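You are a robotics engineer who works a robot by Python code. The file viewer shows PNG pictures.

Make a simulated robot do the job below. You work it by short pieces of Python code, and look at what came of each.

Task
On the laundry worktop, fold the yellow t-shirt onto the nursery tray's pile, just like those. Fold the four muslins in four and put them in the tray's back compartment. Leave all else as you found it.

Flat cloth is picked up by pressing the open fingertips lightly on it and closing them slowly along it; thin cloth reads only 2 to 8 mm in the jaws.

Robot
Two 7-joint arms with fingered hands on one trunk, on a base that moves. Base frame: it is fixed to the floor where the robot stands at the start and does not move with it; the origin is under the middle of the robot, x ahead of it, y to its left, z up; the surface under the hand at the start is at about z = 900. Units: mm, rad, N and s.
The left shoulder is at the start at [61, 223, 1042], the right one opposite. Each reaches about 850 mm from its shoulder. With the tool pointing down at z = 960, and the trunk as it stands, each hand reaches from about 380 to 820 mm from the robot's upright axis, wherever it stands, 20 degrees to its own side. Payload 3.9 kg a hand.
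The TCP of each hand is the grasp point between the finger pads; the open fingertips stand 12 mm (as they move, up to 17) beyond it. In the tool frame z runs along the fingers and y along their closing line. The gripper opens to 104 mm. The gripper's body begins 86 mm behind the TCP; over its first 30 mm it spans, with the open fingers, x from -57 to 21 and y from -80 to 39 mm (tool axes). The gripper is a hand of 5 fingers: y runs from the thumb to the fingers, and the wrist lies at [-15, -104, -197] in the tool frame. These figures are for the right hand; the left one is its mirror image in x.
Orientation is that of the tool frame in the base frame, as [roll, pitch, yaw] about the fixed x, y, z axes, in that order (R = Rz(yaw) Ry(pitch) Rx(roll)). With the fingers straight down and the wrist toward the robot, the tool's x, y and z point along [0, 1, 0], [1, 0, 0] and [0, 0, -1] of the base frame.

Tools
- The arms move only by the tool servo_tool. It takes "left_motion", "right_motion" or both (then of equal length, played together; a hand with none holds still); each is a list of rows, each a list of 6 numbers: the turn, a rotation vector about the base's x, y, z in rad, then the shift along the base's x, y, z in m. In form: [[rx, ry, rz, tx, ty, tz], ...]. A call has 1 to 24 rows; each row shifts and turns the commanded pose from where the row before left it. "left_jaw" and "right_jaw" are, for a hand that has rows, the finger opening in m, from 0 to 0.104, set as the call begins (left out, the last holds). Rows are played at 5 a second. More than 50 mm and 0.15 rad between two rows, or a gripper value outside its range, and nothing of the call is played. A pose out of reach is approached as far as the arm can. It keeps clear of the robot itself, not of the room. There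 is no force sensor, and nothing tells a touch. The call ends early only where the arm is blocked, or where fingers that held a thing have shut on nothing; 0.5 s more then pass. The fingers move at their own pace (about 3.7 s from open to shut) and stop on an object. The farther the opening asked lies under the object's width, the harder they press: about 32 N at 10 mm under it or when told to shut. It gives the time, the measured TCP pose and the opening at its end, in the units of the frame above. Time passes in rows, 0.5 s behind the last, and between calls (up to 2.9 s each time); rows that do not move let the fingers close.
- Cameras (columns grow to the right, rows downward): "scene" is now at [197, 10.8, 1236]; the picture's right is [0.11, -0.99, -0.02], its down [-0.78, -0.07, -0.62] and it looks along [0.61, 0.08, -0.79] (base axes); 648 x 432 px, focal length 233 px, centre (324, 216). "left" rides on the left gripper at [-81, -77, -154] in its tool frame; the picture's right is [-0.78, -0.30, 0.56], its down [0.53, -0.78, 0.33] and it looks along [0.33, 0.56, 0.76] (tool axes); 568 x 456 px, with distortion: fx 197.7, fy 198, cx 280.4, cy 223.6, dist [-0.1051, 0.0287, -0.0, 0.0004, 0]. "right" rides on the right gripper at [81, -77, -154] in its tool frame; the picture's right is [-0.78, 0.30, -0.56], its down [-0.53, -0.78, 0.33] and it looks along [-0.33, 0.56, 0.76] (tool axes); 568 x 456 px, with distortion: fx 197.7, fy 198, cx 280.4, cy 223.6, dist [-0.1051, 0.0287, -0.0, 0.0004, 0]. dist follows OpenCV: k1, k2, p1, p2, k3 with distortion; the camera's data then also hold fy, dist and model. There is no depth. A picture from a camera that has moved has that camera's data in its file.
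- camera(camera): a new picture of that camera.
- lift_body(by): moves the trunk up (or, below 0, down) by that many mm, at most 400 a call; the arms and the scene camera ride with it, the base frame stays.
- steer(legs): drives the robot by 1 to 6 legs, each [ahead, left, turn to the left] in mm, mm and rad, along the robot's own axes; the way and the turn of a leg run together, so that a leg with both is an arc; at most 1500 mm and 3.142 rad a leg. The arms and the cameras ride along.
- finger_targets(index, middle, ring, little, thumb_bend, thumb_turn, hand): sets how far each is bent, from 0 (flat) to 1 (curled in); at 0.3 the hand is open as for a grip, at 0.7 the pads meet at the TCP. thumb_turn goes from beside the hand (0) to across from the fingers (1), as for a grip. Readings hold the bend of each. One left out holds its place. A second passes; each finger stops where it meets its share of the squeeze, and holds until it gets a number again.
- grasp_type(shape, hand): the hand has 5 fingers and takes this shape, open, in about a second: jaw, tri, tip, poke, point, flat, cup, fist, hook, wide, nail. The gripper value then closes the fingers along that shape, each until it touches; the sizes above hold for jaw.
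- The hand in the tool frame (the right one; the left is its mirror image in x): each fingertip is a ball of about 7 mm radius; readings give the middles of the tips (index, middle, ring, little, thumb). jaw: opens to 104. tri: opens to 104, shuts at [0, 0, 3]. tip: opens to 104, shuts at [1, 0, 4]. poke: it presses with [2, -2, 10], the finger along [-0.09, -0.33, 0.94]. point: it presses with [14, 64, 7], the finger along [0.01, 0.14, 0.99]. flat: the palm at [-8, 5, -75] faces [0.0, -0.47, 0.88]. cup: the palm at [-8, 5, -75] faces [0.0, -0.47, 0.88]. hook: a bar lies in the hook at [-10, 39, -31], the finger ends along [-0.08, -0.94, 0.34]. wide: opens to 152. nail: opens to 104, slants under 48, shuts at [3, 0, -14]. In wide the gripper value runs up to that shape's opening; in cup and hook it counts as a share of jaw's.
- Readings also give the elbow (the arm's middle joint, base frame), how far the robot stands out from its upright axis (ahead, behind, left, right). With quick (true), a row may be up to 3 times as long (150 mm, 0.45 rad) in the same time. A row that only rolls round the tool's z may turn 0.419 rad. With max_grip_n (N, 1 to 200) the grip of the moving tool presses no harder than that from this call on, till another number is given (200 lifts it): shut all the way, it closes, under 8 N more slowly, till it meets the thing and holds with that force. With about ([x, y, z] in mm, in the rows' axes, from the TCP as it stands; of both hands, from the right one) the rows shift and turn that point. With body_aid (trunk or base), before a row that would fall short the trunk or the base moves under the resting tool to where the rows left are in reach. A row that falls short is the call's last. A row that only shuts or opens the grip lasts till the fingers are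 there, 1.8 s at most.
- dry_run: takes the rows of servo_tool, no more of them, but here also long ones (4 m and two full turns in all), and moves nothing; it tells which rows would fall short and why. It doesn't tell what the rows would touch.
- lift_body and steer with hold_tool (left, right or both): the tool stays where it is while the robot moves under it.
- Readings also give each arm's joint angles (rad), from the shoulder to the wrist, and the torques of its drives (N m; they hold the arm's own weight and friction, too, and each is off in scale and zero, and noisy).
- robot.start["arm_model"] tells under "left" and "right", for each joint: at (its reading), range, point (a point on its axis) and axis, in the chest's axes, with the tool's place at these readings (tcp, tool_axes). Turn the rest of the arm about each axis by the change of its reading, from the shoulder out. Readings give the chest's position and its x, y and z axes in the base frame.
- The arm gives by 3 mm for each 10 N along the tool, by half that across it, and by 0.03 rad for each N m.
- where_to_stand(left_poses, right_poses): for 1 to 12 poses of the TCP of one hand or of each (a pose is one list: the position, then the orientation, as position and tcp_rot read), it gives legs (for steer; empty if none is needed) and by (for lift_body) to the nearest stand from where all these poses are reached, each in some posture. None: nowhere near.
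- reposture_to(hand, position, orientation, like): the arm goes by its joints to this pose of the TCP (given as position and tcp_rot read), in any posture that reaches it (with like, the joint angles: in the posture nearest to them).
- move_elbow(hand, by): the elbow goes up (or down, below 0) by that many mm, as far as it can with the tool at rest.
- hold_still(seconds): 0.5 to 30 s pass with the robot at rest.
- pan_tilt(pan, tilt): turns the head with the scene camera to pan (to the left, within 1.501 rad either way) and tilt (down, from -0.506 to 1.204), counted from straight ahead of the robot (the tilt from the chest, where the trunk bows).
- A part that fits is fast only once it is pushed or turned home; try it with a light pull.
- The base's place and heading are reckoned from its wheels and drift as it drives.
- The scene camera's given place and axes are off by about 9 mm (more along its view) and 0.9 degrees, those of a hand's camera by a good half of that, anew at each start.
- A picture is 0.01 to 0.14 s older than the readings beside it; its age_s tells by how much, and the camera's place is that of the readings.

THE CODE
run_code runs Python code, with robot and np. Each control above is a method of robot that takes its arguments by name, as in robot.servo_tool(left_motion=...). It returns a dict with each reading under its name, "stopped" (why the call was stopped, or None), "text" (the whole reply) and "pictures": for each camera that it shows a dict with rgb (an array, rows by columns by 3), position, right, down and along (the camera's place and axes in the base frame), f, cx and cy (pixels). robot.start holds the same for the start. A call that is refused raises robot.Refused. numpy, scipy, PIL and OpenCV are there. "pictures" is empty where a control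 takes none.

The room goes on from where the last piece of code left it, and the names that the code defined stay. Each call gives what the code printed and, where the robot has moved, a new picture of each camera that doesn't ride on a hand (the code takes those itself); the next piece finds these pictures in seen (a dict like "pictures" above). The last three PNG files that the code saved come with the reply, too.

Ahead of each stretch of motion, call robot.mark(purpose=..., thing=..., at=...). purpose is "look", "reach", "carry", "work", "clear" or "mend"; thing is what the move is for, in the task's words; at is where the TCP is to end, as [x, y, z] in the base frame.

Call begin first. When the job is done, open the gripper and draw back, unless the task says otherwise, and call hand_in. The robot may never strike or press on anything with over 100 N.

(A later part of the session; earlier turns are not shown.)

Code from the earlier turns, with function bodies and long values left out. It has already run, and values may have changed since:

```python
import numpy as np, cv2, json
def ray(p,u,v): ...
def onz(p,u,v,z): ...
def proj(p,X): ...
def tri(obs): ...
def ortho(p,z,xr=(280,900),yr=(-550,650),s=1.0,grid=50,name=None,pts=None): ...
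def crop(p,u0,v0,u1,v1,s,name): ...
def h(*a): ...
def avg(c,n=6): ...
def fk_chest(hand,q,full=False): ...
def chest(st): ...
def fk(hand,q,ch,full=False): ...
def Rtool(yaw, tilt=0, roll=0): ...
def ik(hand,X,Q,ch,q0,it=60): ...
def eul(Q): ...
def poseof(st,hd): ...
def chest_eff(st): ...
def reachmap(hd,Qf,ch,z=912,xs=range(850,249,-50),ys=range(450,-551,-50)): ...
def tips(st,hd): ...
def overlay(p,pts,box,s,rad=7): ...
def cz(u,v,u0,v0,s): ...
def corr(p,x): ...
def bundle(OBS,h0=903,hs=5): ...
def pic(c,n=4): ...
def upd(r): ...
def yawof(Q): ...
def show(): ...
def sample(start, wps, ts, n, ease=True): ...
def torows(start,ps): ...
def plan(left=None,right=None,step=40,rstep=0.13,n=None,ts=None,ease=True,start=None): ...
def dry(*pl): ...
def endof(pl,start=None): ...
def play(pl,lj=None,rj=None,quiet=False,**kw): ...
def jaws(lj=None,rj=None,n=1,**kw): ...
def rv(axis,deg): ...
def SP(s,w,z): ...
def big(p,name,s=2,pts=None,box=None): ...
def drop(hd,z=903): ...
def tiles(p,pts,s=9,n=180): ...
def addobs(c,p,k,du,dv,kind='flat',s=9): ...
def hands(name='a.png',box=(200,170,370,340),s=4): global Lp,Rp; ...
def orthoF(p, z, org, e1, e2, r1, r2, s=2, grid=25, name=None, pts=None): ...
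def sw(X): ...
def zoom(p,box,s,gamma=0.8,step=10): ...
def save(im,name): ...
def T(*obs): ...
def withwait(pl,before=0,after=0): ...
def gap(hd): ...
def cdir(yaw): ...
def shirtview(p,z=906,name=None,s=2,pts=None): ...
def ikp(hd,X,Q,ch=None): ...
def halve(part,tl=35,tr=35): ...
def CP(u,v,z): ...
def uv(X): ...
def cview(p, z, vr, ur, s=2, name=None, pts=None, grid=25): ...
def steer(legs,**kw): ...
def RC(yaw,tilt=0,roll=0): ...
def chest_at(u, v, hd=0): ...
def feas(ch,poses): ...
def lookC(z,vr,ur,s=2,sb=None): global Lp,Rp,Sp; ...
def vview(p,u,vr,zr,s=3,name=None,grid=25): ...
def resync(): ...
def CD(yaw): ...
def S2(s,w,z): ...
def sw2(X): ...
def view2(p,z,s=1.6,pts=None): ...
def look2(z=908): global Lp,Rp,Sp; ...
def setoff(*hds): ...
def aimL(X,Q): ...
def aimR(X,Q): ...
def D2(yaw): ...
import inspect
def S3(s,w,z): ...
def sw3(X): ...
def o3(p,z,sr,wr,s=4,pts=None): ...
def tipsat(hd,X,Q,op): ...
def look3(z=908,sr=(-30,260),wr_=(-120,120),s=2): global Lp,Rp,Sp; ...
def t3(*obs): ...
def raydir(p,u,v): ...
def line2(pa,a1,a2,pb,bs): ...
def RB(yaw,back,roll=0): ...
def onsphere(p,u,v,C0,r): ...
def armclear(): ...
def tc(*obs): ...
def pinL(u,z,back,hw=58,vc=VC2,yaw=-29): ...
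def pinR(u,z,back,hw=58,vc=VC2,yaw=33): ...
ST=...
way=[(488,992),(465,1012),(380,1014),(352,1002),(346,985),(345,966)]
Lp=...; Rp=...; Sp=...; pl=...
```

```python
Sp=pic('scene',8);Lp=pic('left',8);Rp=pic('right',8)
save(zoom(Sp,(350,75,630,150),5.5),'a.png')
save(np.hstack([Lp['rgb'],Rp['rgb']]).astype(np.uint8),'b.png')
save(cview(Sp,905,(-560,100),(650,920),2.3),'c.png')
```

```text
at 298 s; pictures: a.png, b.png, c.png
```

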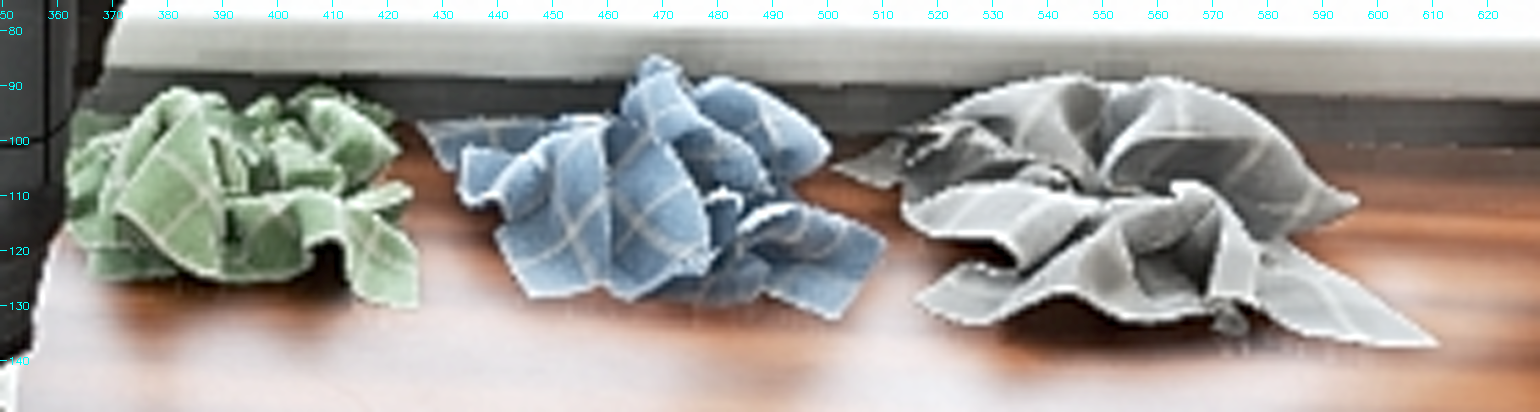

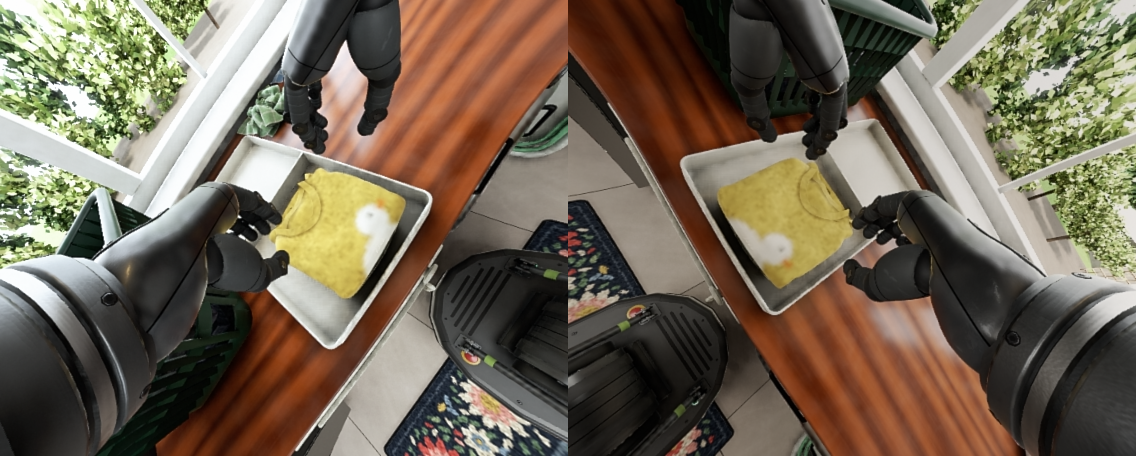

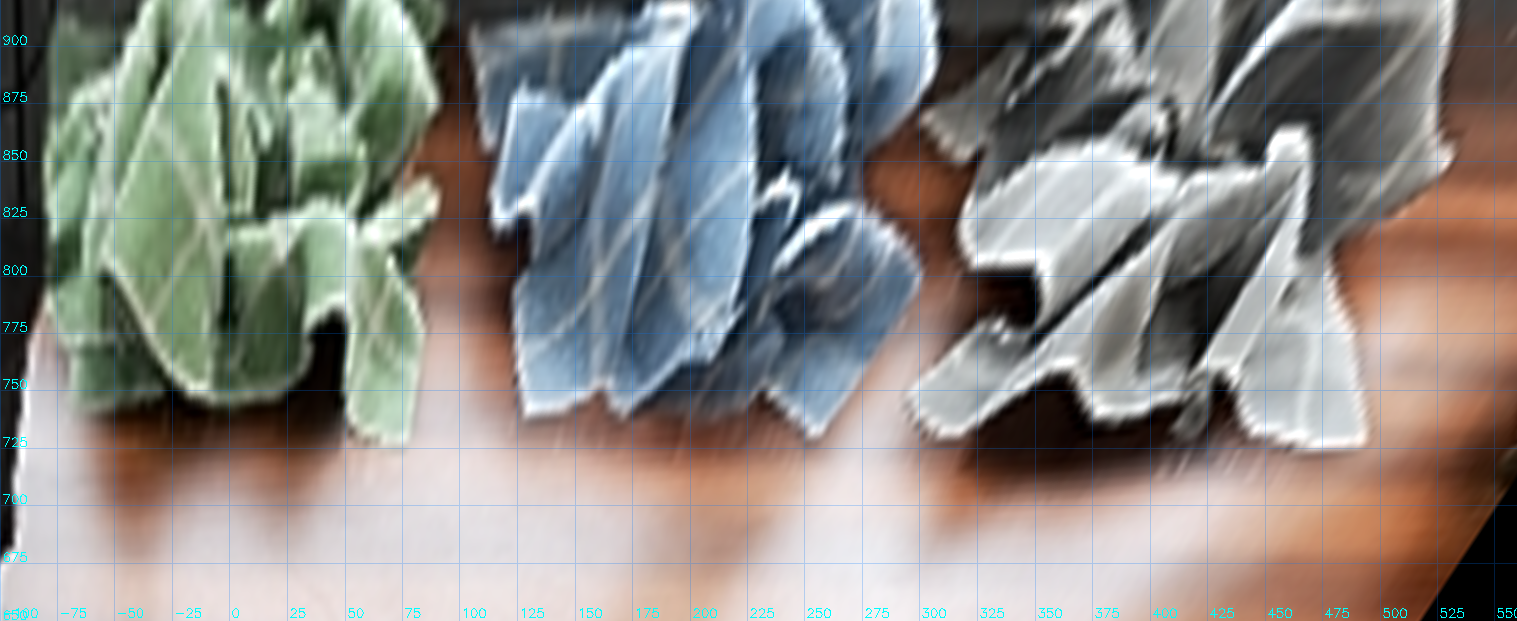

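```python
from scipy.spatial.transform import Rotation as Ro
def P6(X,Q): return [float(x) for x in X]+[float(a) for a in Ro.from_matrix(Q).as_euler('xyz')]
def wts(L,R):
    r=robot.where_to_stand(left_poses=[P6(*p) for p in L],right_poses=[P6(*p) for p in R]); return r['text'][:400]
print({k:v for k,v in ST.items() if 'chest' in k or 'base' in k or 'trunk' in k or 'body' in k or 'stands' in k})
print(wts([(CP(755,50,913),RC(-10,10))],[(CP(740,-65,913),RC(20,10))]))
print(wts([(CP(755,253,1050),RC(-25,35,-5)),(CP(630,253,930),RC(-25,20,-5))],[(CP(755,137,1050),RC(30,35,5)),(CP(630,137,930),RC(30,20,5))]))
print(wts([(CP(400,20,1240),RC(0,0)),(CP(620,20,1050),RC(0,0)),(CP(470,20,915),RC(0,25))],[(CP(400,-260,1240),RC(0,0)),(CP(620,-260,1050),RC(0,0)),(CP(470,-260,915),RC(0,25))]))
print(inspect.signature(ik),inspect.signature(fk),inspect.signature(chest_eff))
print(list(ST.keys()))
```

```text
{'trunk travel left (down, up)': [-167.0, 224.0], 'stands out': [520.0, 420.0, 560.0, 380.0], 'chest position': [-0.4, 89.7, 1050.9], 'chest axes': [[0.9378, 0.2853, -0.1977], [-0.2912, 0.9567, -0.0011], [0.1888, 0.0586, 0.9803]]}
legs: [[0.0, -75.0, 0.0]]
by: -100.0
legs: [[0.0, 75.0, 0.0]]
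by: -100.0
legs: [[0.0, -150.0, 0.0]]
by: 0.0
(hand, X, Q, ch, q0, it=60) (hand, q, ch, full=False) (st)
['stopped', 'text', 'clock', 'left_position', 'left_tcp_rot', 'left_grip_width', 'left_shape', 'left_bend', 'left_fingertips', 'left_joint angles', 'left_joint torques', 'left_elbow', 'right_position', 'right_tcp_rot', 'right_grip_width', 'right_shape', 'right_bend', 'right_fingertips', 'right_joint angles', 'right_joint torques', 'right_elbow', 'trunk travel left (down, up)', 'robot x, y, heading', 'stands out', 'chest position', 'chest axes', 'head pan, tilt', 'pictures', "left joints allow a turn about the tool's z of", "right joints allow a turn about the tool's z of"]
at 298 s; pictures: scene
```

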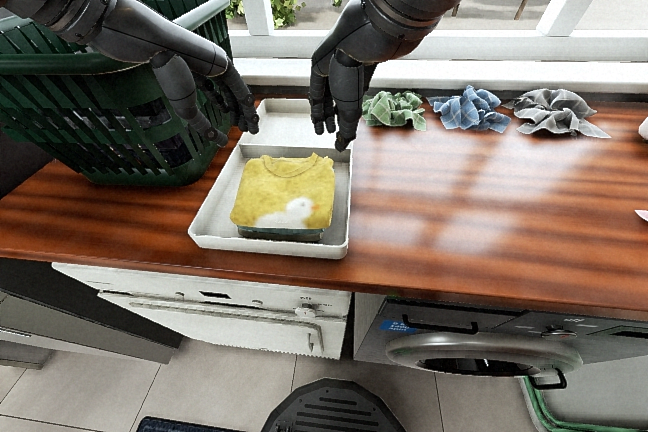

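```python
import dis
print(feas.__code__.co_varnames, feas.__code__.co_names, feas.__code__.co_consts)
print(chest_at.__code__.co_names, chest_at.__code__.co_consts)
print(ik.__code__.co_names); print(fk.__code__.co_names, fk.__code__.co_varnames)
ch=chest_at(-18,0,0)
try: print(feas(ch,[('left',CP(755,50,913),RC(-10,10)),('right',CP(740,-65,913),RC(20,10))]))
except Exception as e: print('ERR',e)
print(uv(np.array([ST['robot x, y, heading'][0],ST['robot x, y, heading'][1],0])),ST['robot x, y, heading'])
```

```text
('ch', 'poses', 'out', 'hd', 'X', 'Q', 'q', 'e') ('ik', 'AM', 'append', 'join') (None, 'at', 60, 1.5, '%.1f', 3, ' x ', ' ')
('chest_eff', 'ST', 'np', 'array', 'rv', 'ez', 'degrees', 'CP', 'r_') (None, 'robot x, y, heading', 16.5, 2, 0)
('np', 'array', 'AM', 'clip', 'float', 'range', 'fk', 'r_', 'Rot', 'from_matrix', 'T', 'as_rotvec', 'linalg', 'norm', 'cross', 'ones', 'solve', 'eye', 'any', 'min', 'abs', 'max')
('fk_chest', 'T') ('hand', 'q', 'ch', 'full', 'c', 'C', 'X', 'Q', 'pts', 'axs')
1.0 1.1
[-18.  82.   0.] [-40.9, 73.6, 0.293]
at 298 s; pictures: none, as the robot has not moved
```

```python
tray=[('left',CP(765,250,1050),RC(-25,30,-3)),('right',CP(765,135,1050),RC(30,30,5)),('left',CP(630,250,930),RC(-25,18,-3)),('right',CP(630,135,930),RC(30,18,5))]
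for bv in (-60,-20,20,60,100):
    print(bv,feas(chest_at(-18,bv,0),tray),'|',feas(chest_at(-18,bv,12),tray))
def foldposes(vc,u0=470,L=300):
    h=L/2-15
    return [('left',CP(400,vc+h,930+L),RC(0,0)),('right',CP(400,vc-h,930+L),RC(0,0)),('left',CP(u0+L/2,vc+h,905+L/2),RC(0,0)),('right',CP(u0+L/2,vc-h,905+L/2),RC(0,0)),
     ('left',CP(u0+15,vc+h,918),RC(0,25)),('right',CP(u0+15,vc-h,918),RC(0,25)),
     ('left',CP(u0+15,vc-h,913),RC(-90,0)),('right',CP(u0+L/2-15,vc-h,913),RC(85,0)),('left',CP(u0+15,vc+h,925),RC(-90,25)),('right',CP(u0+L/2-15,vc+h,925),RC(85,-15))]
for bv,vc in ((-20,-100),(-60,-100),(-100,-100),(-60,-130),(0,-100)):
    print(bv,vc,feas(chest_at(-18,bv,0),foldposes(vc)))
```

```text
-60 0.9  x  1.6 1.2 | 0.4 0.9 1.4 1.5
-20 1.0 0.5 1.7 1.3 | 0.6 1.0 1.5 1.6
20 1.1 0.7 1.7 1.5 | 0.7 1.1 1.5 1.7
60 1.1 0.9 1.7 1.5 | 0.7 1.2 1.5 1.8
100 1.1 1.0 1.8 1.6 | 0.8 1.3 1.5 1.8
-20 -100 1.6 1.7 1.3 1.5 2.3 2.5 1.1 1.1 1.7 0.7
-60 -100 1.6 1.7 1.4 1.5 2.4 2.5 1.3 1.1 1.7 0.5
-100 -100 1.7 1.7 1.4 1.4 2.4 2.5 1.4 1.2 1.7  x 
-60 -130 1.6 1.7 1.3 1.5 2.3 2.5 1.2 1.1 1.7 0.7
0 -100 1.5 1.7 1.3 1.5 2.3 2.5 1.0 1.1 1.7 0.8
at 298 s; pictures: none, as the robot has not moved
```

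```python
robot.mark(purpose="reach", thing="green muslin", at=list(CP(735,-72,913)))
steer([[0,-82,0]])
setoff('left','right')
pl=plan(left=[aimL(CP(600,120,1040),RC(-30,6,0)),aimL(CP(715,68,985),RC(-30,10,0))],right=[aimR(CP(590,-50,1040),RC(26,6,3)),aimR(CP(700,-85,985),RC(24,10,6))],step=38)
if dry(pl):
    play(pl,lj=32,rj=32)
    Sp=pic('scene');Lp=pic('left');Rp=pic('right')
    save(np.hstack([cview(p,903,(-130,130),(680,920),3) for p in (Lp,Rp)]),'a.png')
    save(np.hstack([zoom(Lp,(190,130,370,310),4.2),zoom(Rp,(190,130,370,310),4.2)]),'b.png')
```

```text
base [-40.9    73.6     0.293] -> [-19.3    -1.5     0.295] None
left pos [ 350.3  299.5 1064.8] err [ 3.5 -5.3 -6.4] rot err [ 0.1 -0.2  0.1] yaw -12 w 32.0 tipz [1052.2 1051.1 1053.7 1067.6 1058.6] q [ 2.61  1.   -1.79  2.04  1.92 -1.3   0.57]
right pos [ 397.2  158.6 1064.6] err [ 4.2 -6.5 -6.5] rot err [-0.4 -0.  -0.2] yaw 46 w 35.6 tipz [1052.3 1049.8 1053.8 1067.4 1057.5] q [ 2.18  0.36 -1.28  1.84  1.57 -1.55  1.04]
clock 299.6 stopped None
OFF {'left': array([-3.5,  5.3,  6.4]), 'right': array([-4.2,  6.5,  6.5])}
DRY 11 rows: every row is in reach
left pos [666.5 266.6 983.8] err [ 3.7 -7.  -7.6] rot err [0.3 0.  0.3] yaw -13 w 32.0 tipz [977.3 976.6 980.4 993.6 970.5] q [ 2.12  0.36 -1.83  1.11  1.72 -0.8   0.26]
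right pos [696.3 114.5 984. ] err [ 5.2 -9.3 -7.5] rot err [-0.6  0.1 -0.4] yaw 39 w 30.4 tipz [977.9 976.1 979.2 989.1 970.5] q [ 1.86  0.5  -1.34  1.25  1.34 -1.07  0.42]
clock 302.2 stopped None
at 302 s; pictures: scene, a.png, b.png
```

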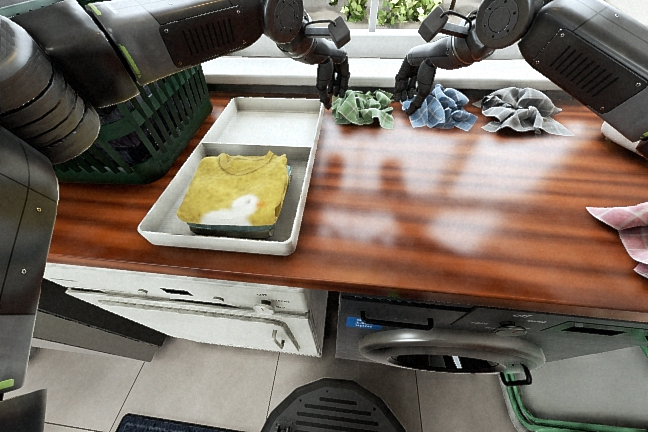

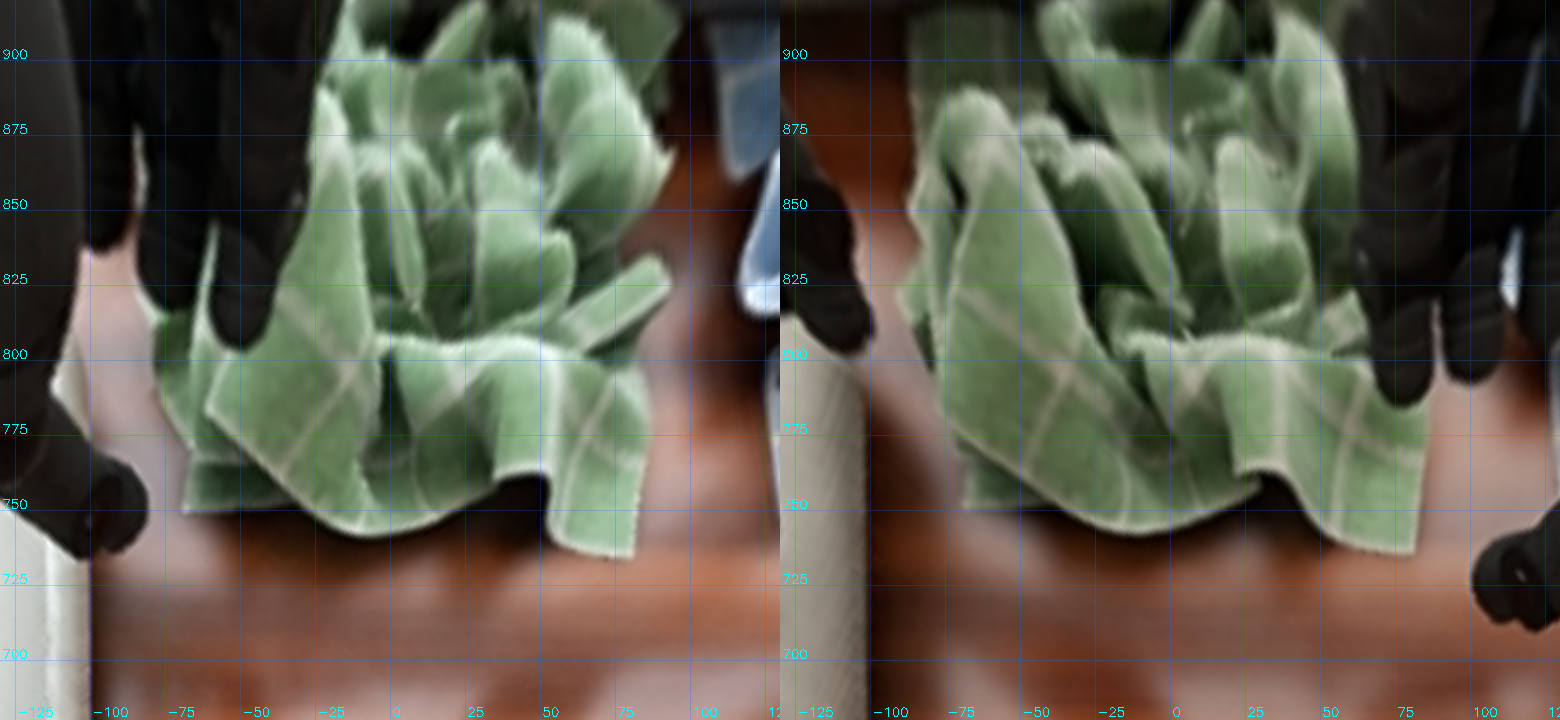

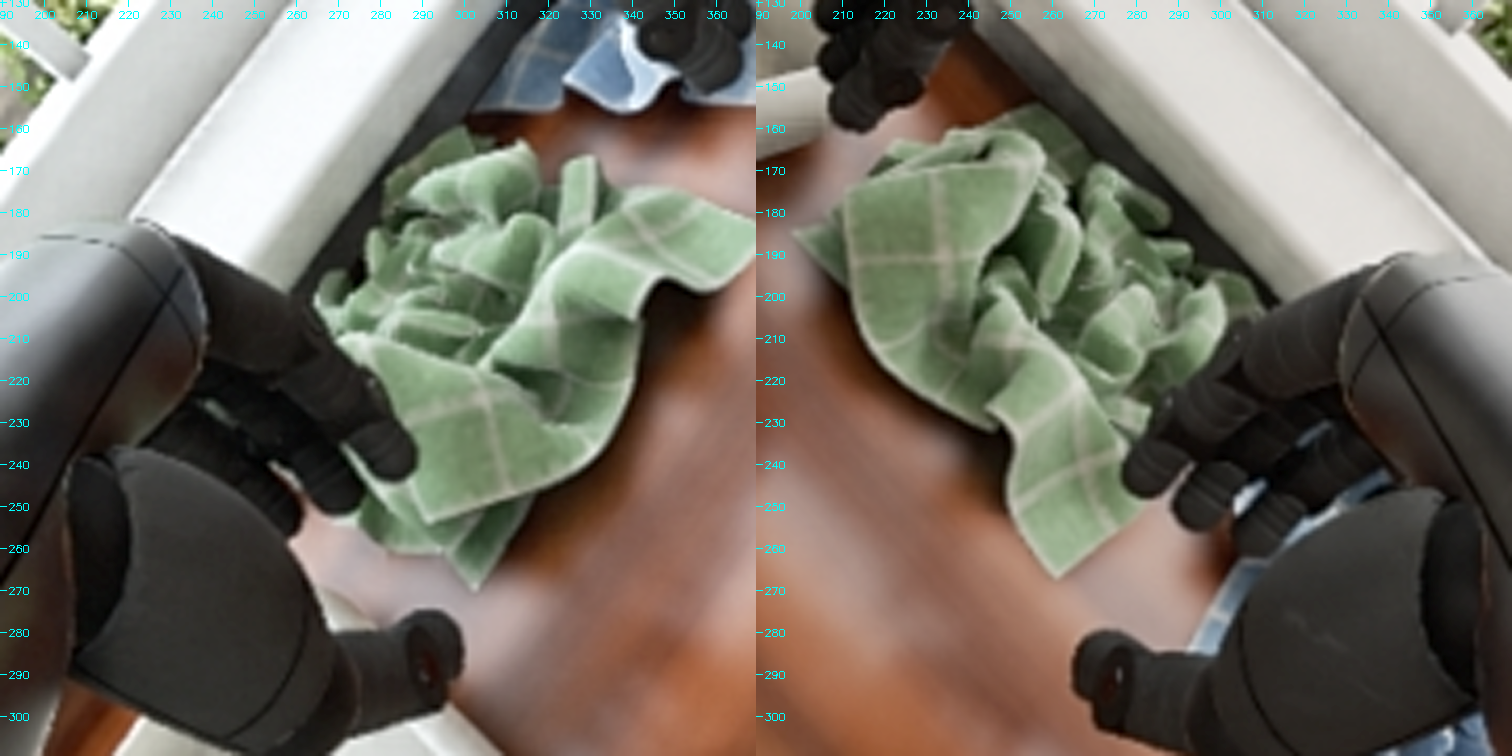

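```python
print('R corner',tc((Lp,376,185),(Rp,261,267)))
print('flat L corner',tc((Lp,302.5,270),(Rp,198.5,185)))
print('flap tip',tc((Lp,292,254),(Rp,210.5,180)))
print('flap cross',tc((Lp,305,223),(Rp,233,191)))
print('flap line end',tc((Lp,309,248),(Rp,213,192)))
print('ruffle',tc((Lp,341,205),(Rp,245,226)))
print('R cross',tc((Lp,344,183),(Rp,267,242)))
print('R cross2',tc((Lp,320,206),(Rp,254,213)))
for hd in ('left','right'):
    ST=robot.grasp_type(shape='tip',hand=hd)
print(ST['left_fingertips'],ST['right_fingertips'],ST['left_grip_width'],ST['left_bend'])
show()
Sp=pic('scene');Lp=pic('left');Rp=pic('right')
save(np.hstack([zoom(Lp,(190,130,390,330),3.8),zoom(Rp,(170,130,370,330),3.8)]),'b.png')
```

```text
R corner ([734.0, -81.0, 903.0], array([2.1, 2.1]))
flat L corner ([752.0, 69.0, 901.0], array([0.4, 0.4]))
flap tip ([763.0, 60.0, 921.0], array([2.5, 2.5]))
flap cross ([757.0, 18.0, 944.0], array([0.8, 0.8]))
flap line end ([749.0, 40.0, 920.0], array([0.1, 0.1]))
ruffle ([742.0, -27.0, 928.0], array([1.3, 1.3]))
R cross ([763.0, -61.0, 919.0], array([1.8, 1.8]))
R cross2 ([777.0, -17.0, 920.0], array([1., 1.]))
[[0.2, 58.2, 1.7], [9.6, -3.7, -46.8], [23.9, -6.5, -55.1], [36.0, -9.1, -61.8], [-0.1, -59.4, 0.4]] [[1.6, 56.8, 3.3], [-9.4, -4.3, -45.3], [-25.7, -6.7, -52.9], [-37.1, -8.2, -57.4], [0.5, -57.3, 2.3]] 90.4 [0.32, 0.93, 0.95, 0.96, 0.35, 0.97]
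left pos [666.5 266.8 983.6] err [ 3.7 -6.8 -7.8] rot err [ 0.3 -0.1  0.3] yaw -13 w 90.4 tipz [ 985.  1022.1 1029.9 1036.1  965.9] q [ 2.12  0.36 -1.83  1.11  1.72 -0.8   0.26]
right pos [696.  114.5 983.9] err [ 4.9 -9.3 -7.6] rot err [-0.6  0.1 -0.4] yaw 39 w 96.4 tipz [ 983.2 1019.7 1025.2 1028.3  965.2] q [ 1.86  0.5  -1.34  1.25  1.34 -1.07  0.42]
clock 304.1 stopped None
at 306 s; pictures: scene, b.png
```

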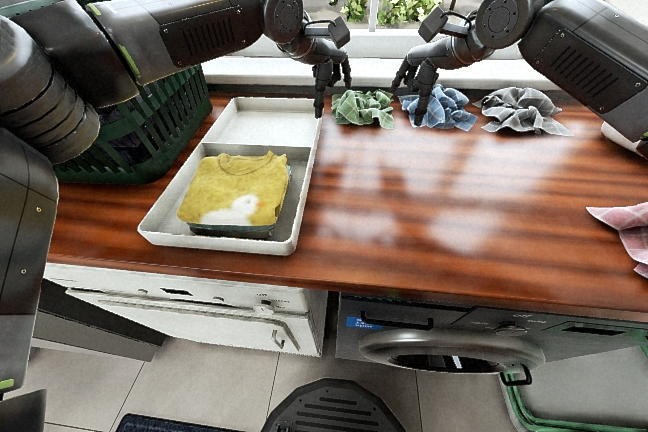

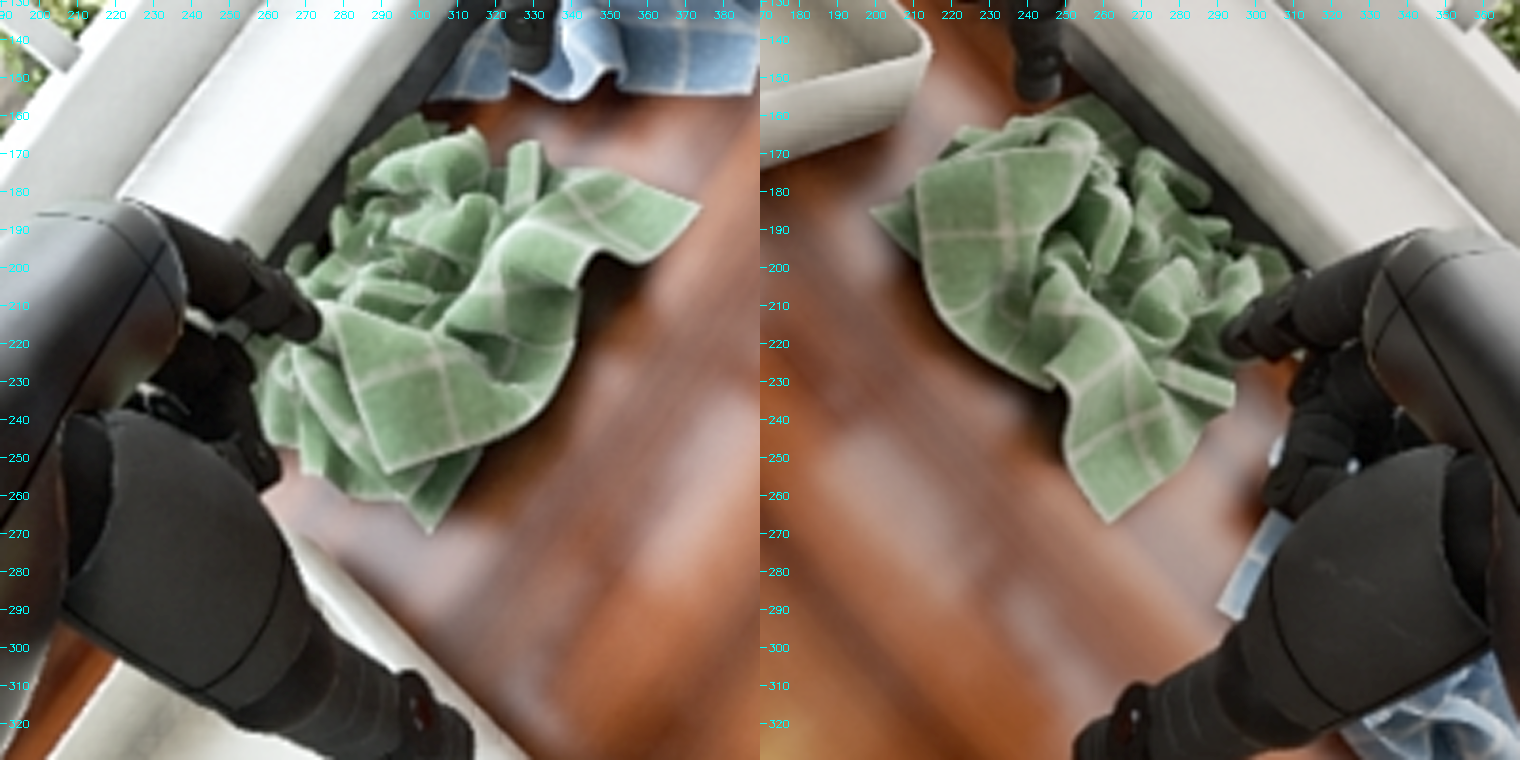

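```python
setoff('left','right')
def tip_pose(P,yaw,inside=33,outside=9,tilt=1,roll=0,zb=901.3,inner='index'):
    """P=(u,v) corner; returns TCP, Q, opening (mm) for a tip pinch"""
    d=CD(yaw); sgn=1 if inner=='index' else -1
    X=CP(P[0],P[1],0)+d*sgn*(inside-outside)/2
    Q=RC(yaw,tilt,roll); op=inside+outside-16
    h=op/2+8
    low=min((Q@np.array([0.5,h,3.5]))[2],(Q@np.array([0,-h,2.8]))[2])-7
    X=X-Q@np.array([0,0,3.])*np.array([1,1,0]); X[2]=zb-low
    return X,Q,op
XR,QR,op=tip_pose((734,-81),32,inside=34,outside=9,tilt=1,roll=4); print(uv(XR),op)
up=np.array([0,0,1.])
pa=plan(right=[aimR(XR+up*45,QR),aimR(XR+up*12,QR)],step=14)
if dry(pa):
    play(withwait(pa,before=6),rj=op)
    print(ST['right_fingertips'])
    Rp=pic('right');Lp=pic('left')
    save(np.hstack([zoom(Lp,(270,130,420,280),5),zoom(Rp,(200,170,350,320),5)]),'b.png')
```

```text
OFF {'left': array([-3.7,  6.8,  7.8]), 'right': array([-4.9,  9.3,  7.6])}
[745. -75. 911.] 27
DRY 8 rows: every row is in reach
left pos [666.  267.2 984.2] err [ 3.2 -6.4 -7.2] rot err [ 0.2 -0.   0.3] yaw -13 w 90.4 tipz [ 985.6 1022.7 1030.4 1036.6  966.5] q [ 2.12  0.37 -1.83  1.12  1.72 -0.8   0.26]
right pos [735.3 141.1 924.2] err [ 5.  -8.2 -6.9] rot err [-0.4  0.5 -0.1] yaw 48 w 24.8 tipz [913.3 963.4 970.9 976.7 914.1] q [ 1.81  0.2  -1.27  0.65  1.49 -1.14 -0.11]
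clock 313.8 stopped None
[[-0.2, 19.7, 4.0], [-9.5, -3.1, -47.0], [-25.1, -6.7, -55.7], [-36.8, -9.3, -62.4], [-0.5, -21.5, 3.0]]
at 315 s; pictures: scene, b.png
```

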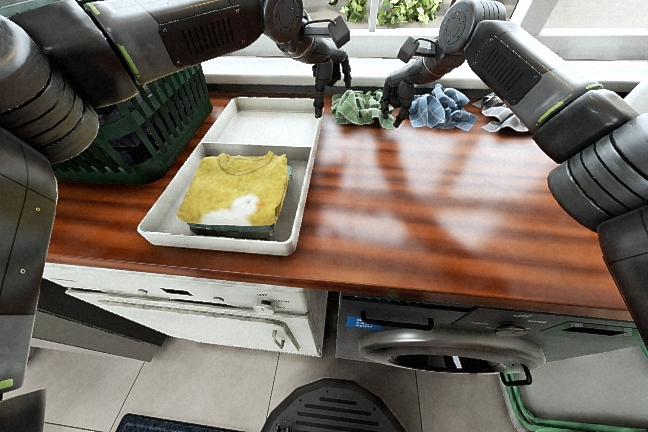

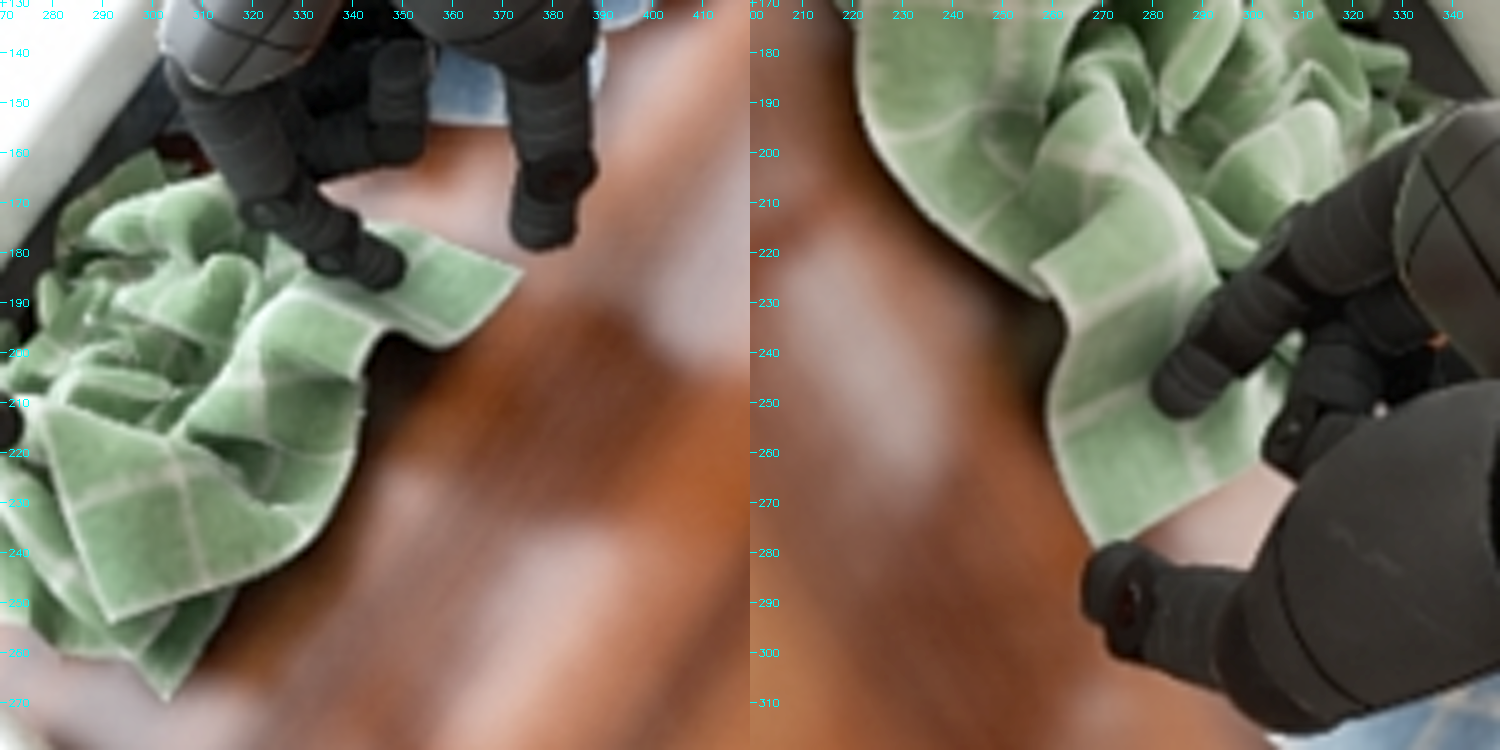

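```python
def tgap(hd):
    f=np.array(ST[hd+'_fingertips']); return round(float(np.linalg.norm(f[0]-f[4])),1)
XR=XR+np.array([0,0,-0.3])
pa=plan(right=[aimR(XR,QR)],n=3)
play(pa)
d=CD(32)*10
pb=plan(right=[aimR(XR+d,QR)],n=5,ease=False)
play(withwait(pb,after=2),rj=0,max_grip_n=12); print(tgap('right'),ST['right_fingertips'])
robot.mark(purpose="work", thing="green muslin", at=list(CP(600,-190,1010)))
play(plan(right=[aimR(XR+up*35-CD(32)*10,QR)],step=14)); print(tgap('right'))
Rp=pic('right');Lp=pic('left')
save(np.hstack([zoom(Lp,(270,110,420,260),5),zoom(Rp,(200,170,350,320),5)]),'b.png')
```

```text
left pos [665.9 267.  984.4] err [ 3.1 -6.6 -7. ] rot err [ 0.2 -0.   0.2] yaw -13 w 90.4 tipz [ 985.8 1022.9 1030.6 1036.8  966.7] q [ 2.12  0.37 -1.83  1.12  1.72 -0.8   0.26]
right pos [734.9 141.3 912.3] err [ 4.6 -8.  -6.5] rot err [-0.4  0.5 -0.1] yaw 48 w 24.8 tipz [901.4 951.5 959.  964.8 902.2] q [ 1.79  0.21 -1.27  0.67  1.48 -1.13 -0.1 ]
clock 318.2 stopped None
left pos [665.7 267.  984.5] err [ 2.9 -6.6 -6.9] rot err [ 0.2 -0.   0.2] yaw -13 w 90.4 tipz [ 985.9 1023.  1030.7 1036.9  966.8] q [ 2.12  0.37 -1.83  1.12  1.72 -0.8   0.26]
right pos [737.5 147.1 912.5] err [ 0.6 -9.7 -6.3] rot err [-0.9  0.8  0.5] yaw 49 w 0.0 tipz [902.2 951.7 959.3 965.2 901.4] q [ 1.8   0.16 -1.26  0.57  1.49 -1.13 -0.16]
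clock 319.6 stopped None
12.0 [[2.9, 4.0, 3.5], [-9.5, -3.1, -47.0], [-25.1, -6.7, -55.7], [-36.8, -9.3, -62.4], [-0.7, -7.4, 4.1]]
left pos [666.  266.9 984.3] err [ 3.2 -6.7 -7.1] rot err [ 0.2 -0.   0.2] yaw -13 w 90.4 tipz [ 985.7 1022.8 1030.5 1036.7  966.6] q [ 2.12  0.37 -1.83  1.12  1.72 -0.8   0.26]
right pos [725.  130.3 945.9] err [  1.3 -11.5  -7.9] rot err [-0.7  0.2 -0.3] yaw 48 w 0.0 tipz [ 935.1  992.2  998.7 1003.3  936.8] q [ 1.83  0.26 -1.26  0.77  1.46 -1.19 -0.04]
clock 321.9 stopped None
11.9
at 323 s; pictures: scene, b.png
```

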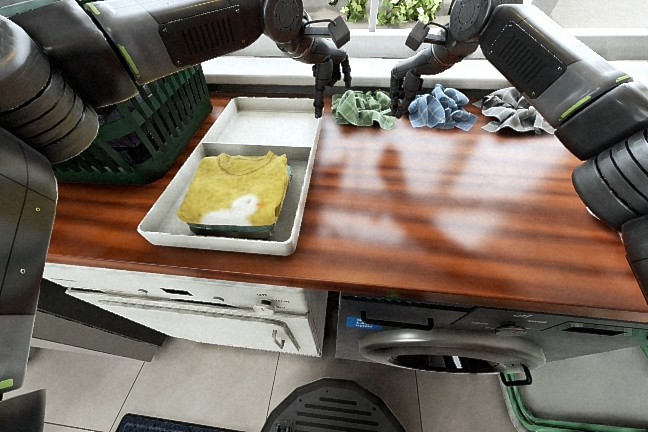

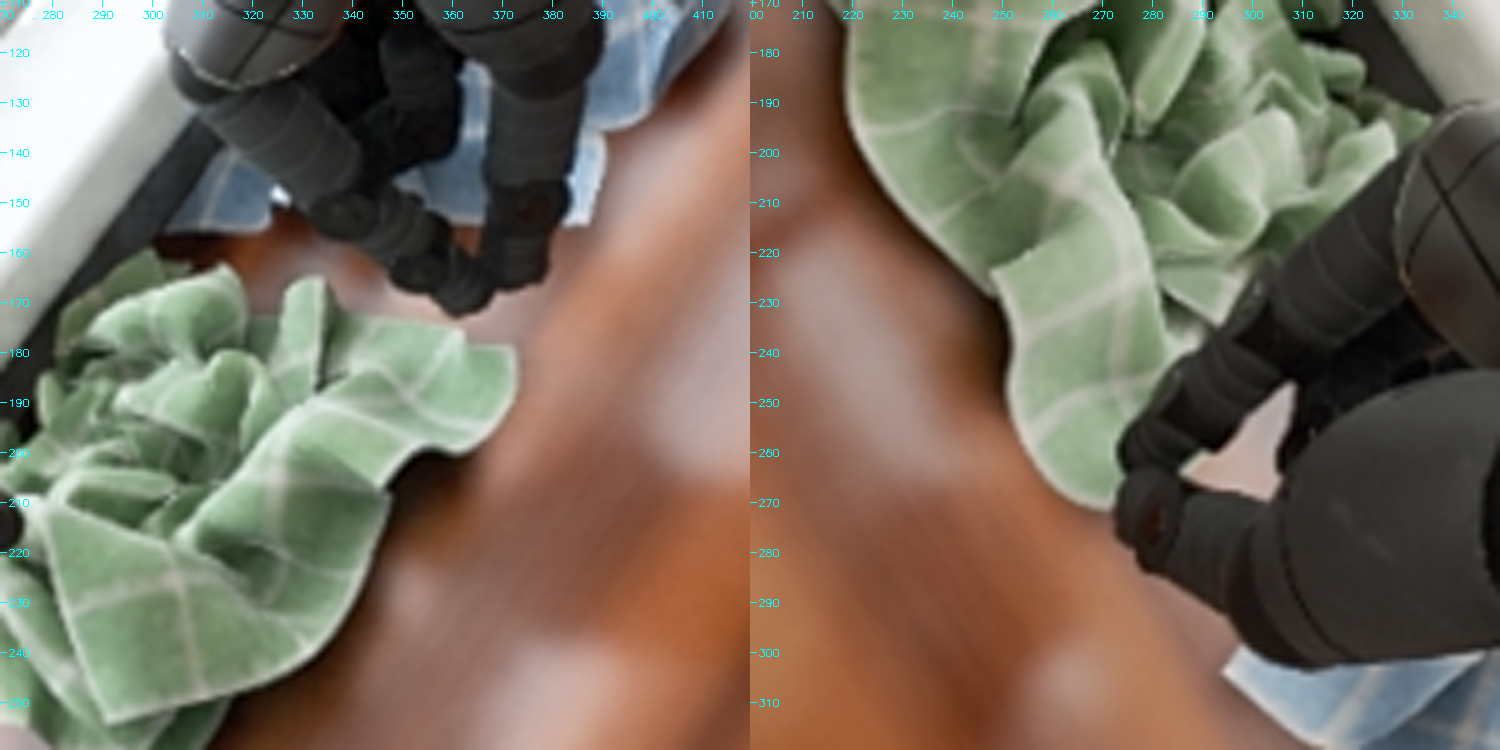

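```python
robot.mark(purpose="mend", thing="green muslin", at=list(CP(740,-78,914)))
play(plan(right=[aimR(CP(712,-88,972),RC(26,10,4))],step=20),quiet=True)
for hd in ('left','right'):
    ST=robot.grasp_type(shape='jaw',hand=hd)
show()
Sp=pic('scene');Lp=pic('left');Rp=pic('right')
save(np.hstack([zoom(Lp,(270,130,420,280),5),zoom(Rp,(190,170,340,320),5)]),'b.png')
save(zoom(Sp,(320,80,420,140),10),'a.png')
```

```text
left pos [666.1 266.8 984.3] err [ 3.3 -6.8 -7.1] rot err [ 0.3 -0.1  0.3] yaw -13 w 96.4 tipz [ 984.3  984.1  987.2 1004.7  966.2] q [ 2.12  0.36 -1.83  1.12  1.72 -0.8   0.26]
right pos [703.7 115.1 971.2] err [  0.9 -12.   -8.4] rot err [-0.6  0.2 -0.3] yaw 42 w 99.2 tipz [970.  966.9 970.9 982.8 952.9] q [ 1.83  0.48 -1.31  1.22  1.33 -1.06  0.34]
clock 326.6 stopped None
at 329 s; pictures: scene, b.png, a.png
```

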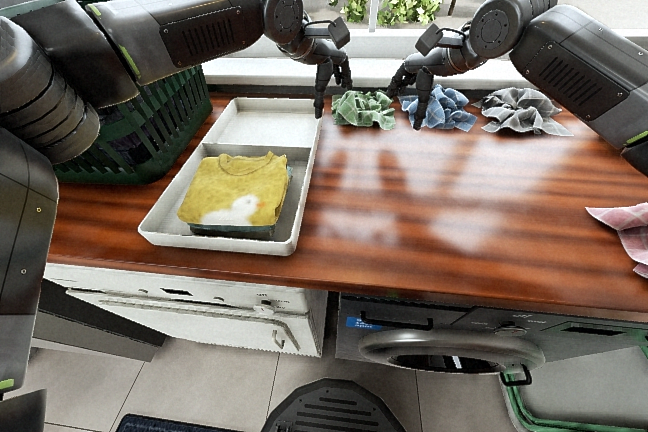

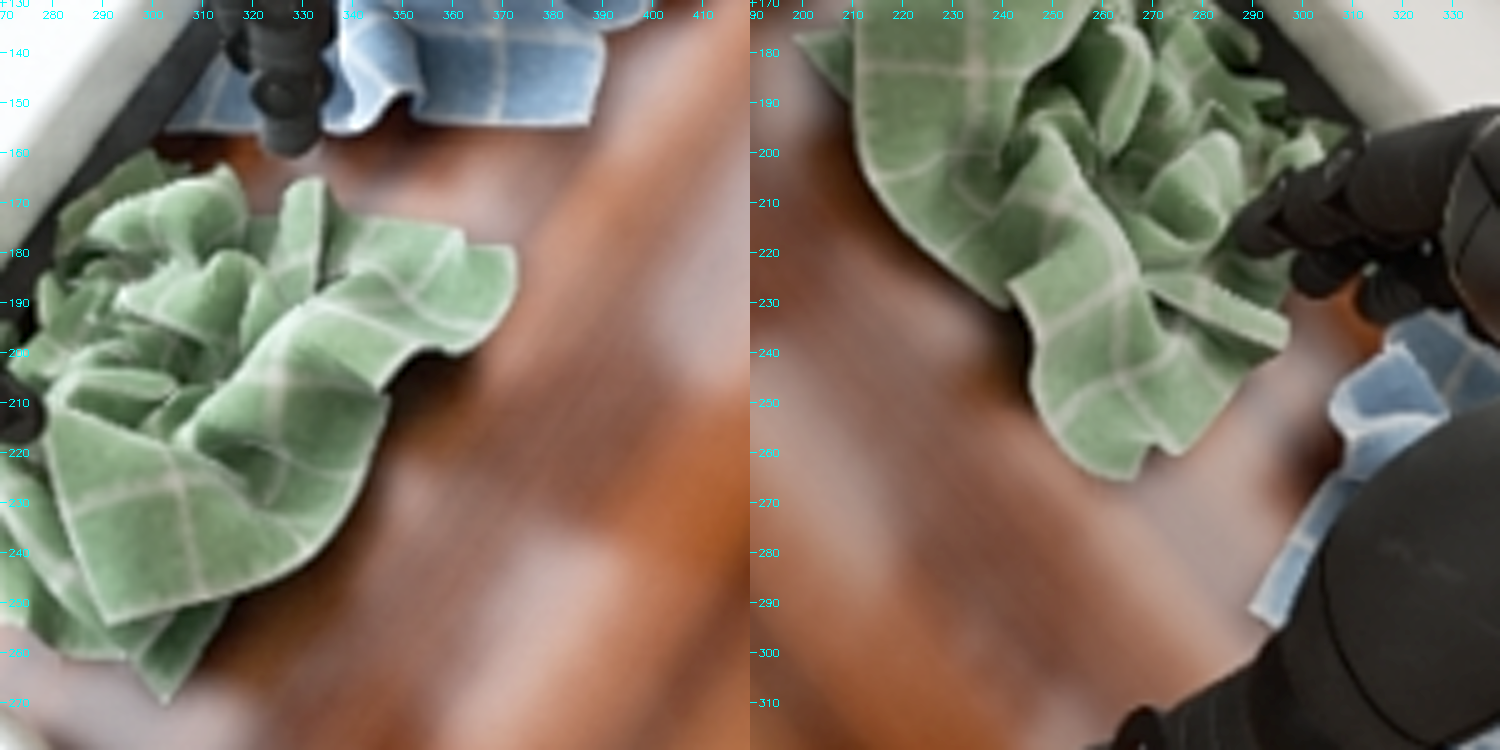

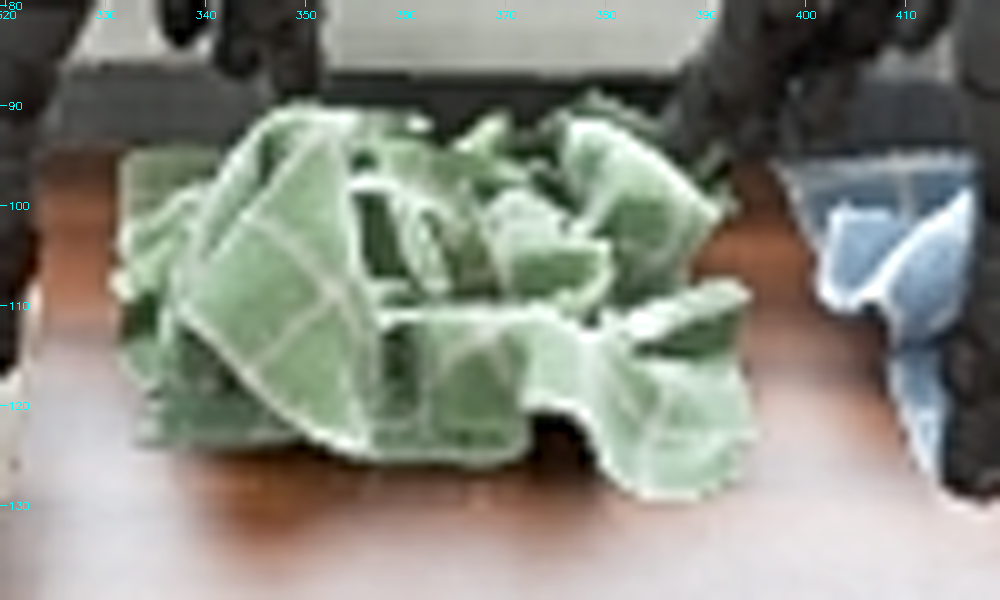

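```python
print('R corner',tc((Lp,372.3,179),(Rp,265.5,265)), tc((Lp,372.3,179),(Rp,265.5,265),(Sp,394.5,124.5)))
print('cross',tc((Lp,352,190),(Rp,264,246),(Sp,384.5,122.5)))
print('flap tip',tc((Lp,292.5,254),(Rp,209,174),(Sp,337.5,109.5)))
print('flap cross',tc((Lp,305.5,226),(Rp,235,184),(Sp,353,109)))
print('flap line end',tc((Lp,309,250),(Rp,211,183),(Sp,345.5,116.5)))
print('flap line end2',tc((Lp,283,231),(Sp,343.5,101.5)))
setoff('left','right')
def jaw_pose(hd,P,yaw,inside=34,outside=9,tilt=1,roll=0,zb=901.5,inner='fingers'):
    """P=(u,v) corner. Closing line runs through P, between index and middle."""
    d=CD(yaw); sgn=1 if inner=='fingers' else -1
    X=CP(P[0],P[1],0)+d*sgn*(inside-outside)/2
    Q=RC(yaw,tilt,roll); op=inside+outside-16
    X=X-Q@np.array([0,0,3.])*np.array([1,1,0]); X[2]=0
    t=tipsat(hd,X,Q,op); low=min(t[k][2] for k in ('index','middle','ring','thumb'))-7.5
    X[2]=zb-low
    return X,Q,op
XR,QR,op=jaw_pose('right',(733,-79),32,inside=36,outside=10,tilt=2,roll=0)
print(op,{k:[float(x) for x in uv(v)] for k,v in tipsat('right',XR,QR,op).items()})
```

```text
R corner ([738.0, -84.0, 910.0], array([0.7, 0.7])) ([736.0, -83.0, 912.0], array([1.2, 0.8, 0.7]))
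cross ([761.0, -63.0, 903.0], array([1.2, 1.6, 1.6]))
flap tip ([752.0, 58.0, 933.0], array([2.4, 8.3, 6. ]))
flap cross ([762.0, 21.0, 937.0], array([1.3, 1.1, 1.2]))
flap line end ([743.0, 41.0, 926.0], array([1.6, 0.4, 1.4]))
flap line end2 ([779.0, 45.0, 947.0], array([2.7, 2.7]))
OFF {'left': array([-3.3,  6.8,  7.1]), 'right': array([-0.9, 12. ,  8.4])}
30 {'index': [760.0, -55.0, 910.0], 'middle': [769.0, -70.0, 909.0], 'ring': [778.0, -83.0, 913.0], 'little': [786.0, -96.0, 927.0], 'thumb': [725.0, -84.0, 909.0], 'cam': [631.0, -47.0, 1064.0]}
at 329 s; pictures: none, as the robot has not moved
```

```python
XR,QR,op=jaw_pose('right',(737,-82),32,inside=35,outside=11,tilt=2,roll=0)
QL=RC(-25,25,0); XL=CP(756,42,934.5)
print(op,{k:[float(x) for x in uv(v)] for k,v in tipsat('left',XL,QL,30).items()})
zl=QL@np.array([0,0,1.])
p0=plan(left=[aimL(XL-zl*42-CD(-25)*4,QL)],right=[aimR(XR+up*48,QR)],n=5)
e0=endof(p0)
pa=plan(left=[aimL(XL-zl*14-CD(-25)*4,QL),aimL(XL,QL)],right=[aimR(XR+up*14,QR),aimR(XR,QR)],step=12,start=e0)
if dry(p0,pa):
    robot.mark(purpose="reach", thing="green muslin", at=list(XR))
    play(withwait(p0,after=5),lj=30,rj=30,quiet=True)
    play(pa)
    Rp=pic('right');Lp=pic('left')
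    save(np.hstack([zoom(Lp,(220,170,370,320),5),zoom(Rp,(200,170,350,320),5)]),'b.png')
```

```text
30 {'index': [773.0, 27.0, 940.0], 'middle': [780.0, 43.0, 940.0], 'ring': [786.0, 58.0, 944.0], 'little': [788.0, 74.0, 957.0], 'thumb': [738.0, 50.0, 922.0], 'cam': [600.0, 26.0, 1042.0]}
DRY 11 rows: every row is in reach
left pos [713.7 256.4 934.1] err [ 4.1 -5.4 -7.5] rot err [-0.  -0.  -0.1] yaw -9 w 28.0 tipz [932.5 932.9 937.  949.3 914.5] q [ 2.02  0.35 -1.94  1.18  1.19 -0.44  0.81]
right pos [738.1 140.2 912.7] err [  1.2 -11.4  -8.2] rot err [-0.6  0.4  0.1] yaw 49 w 30.4 tipz [902.1 901.7 905.4 918.1 901.1] q [ 1.78  0.22 -1.29  0.74  1.41 -1.1  -0.06]
clock 336.0 stopped None
at 336 s; pictures: scene, b.png
```

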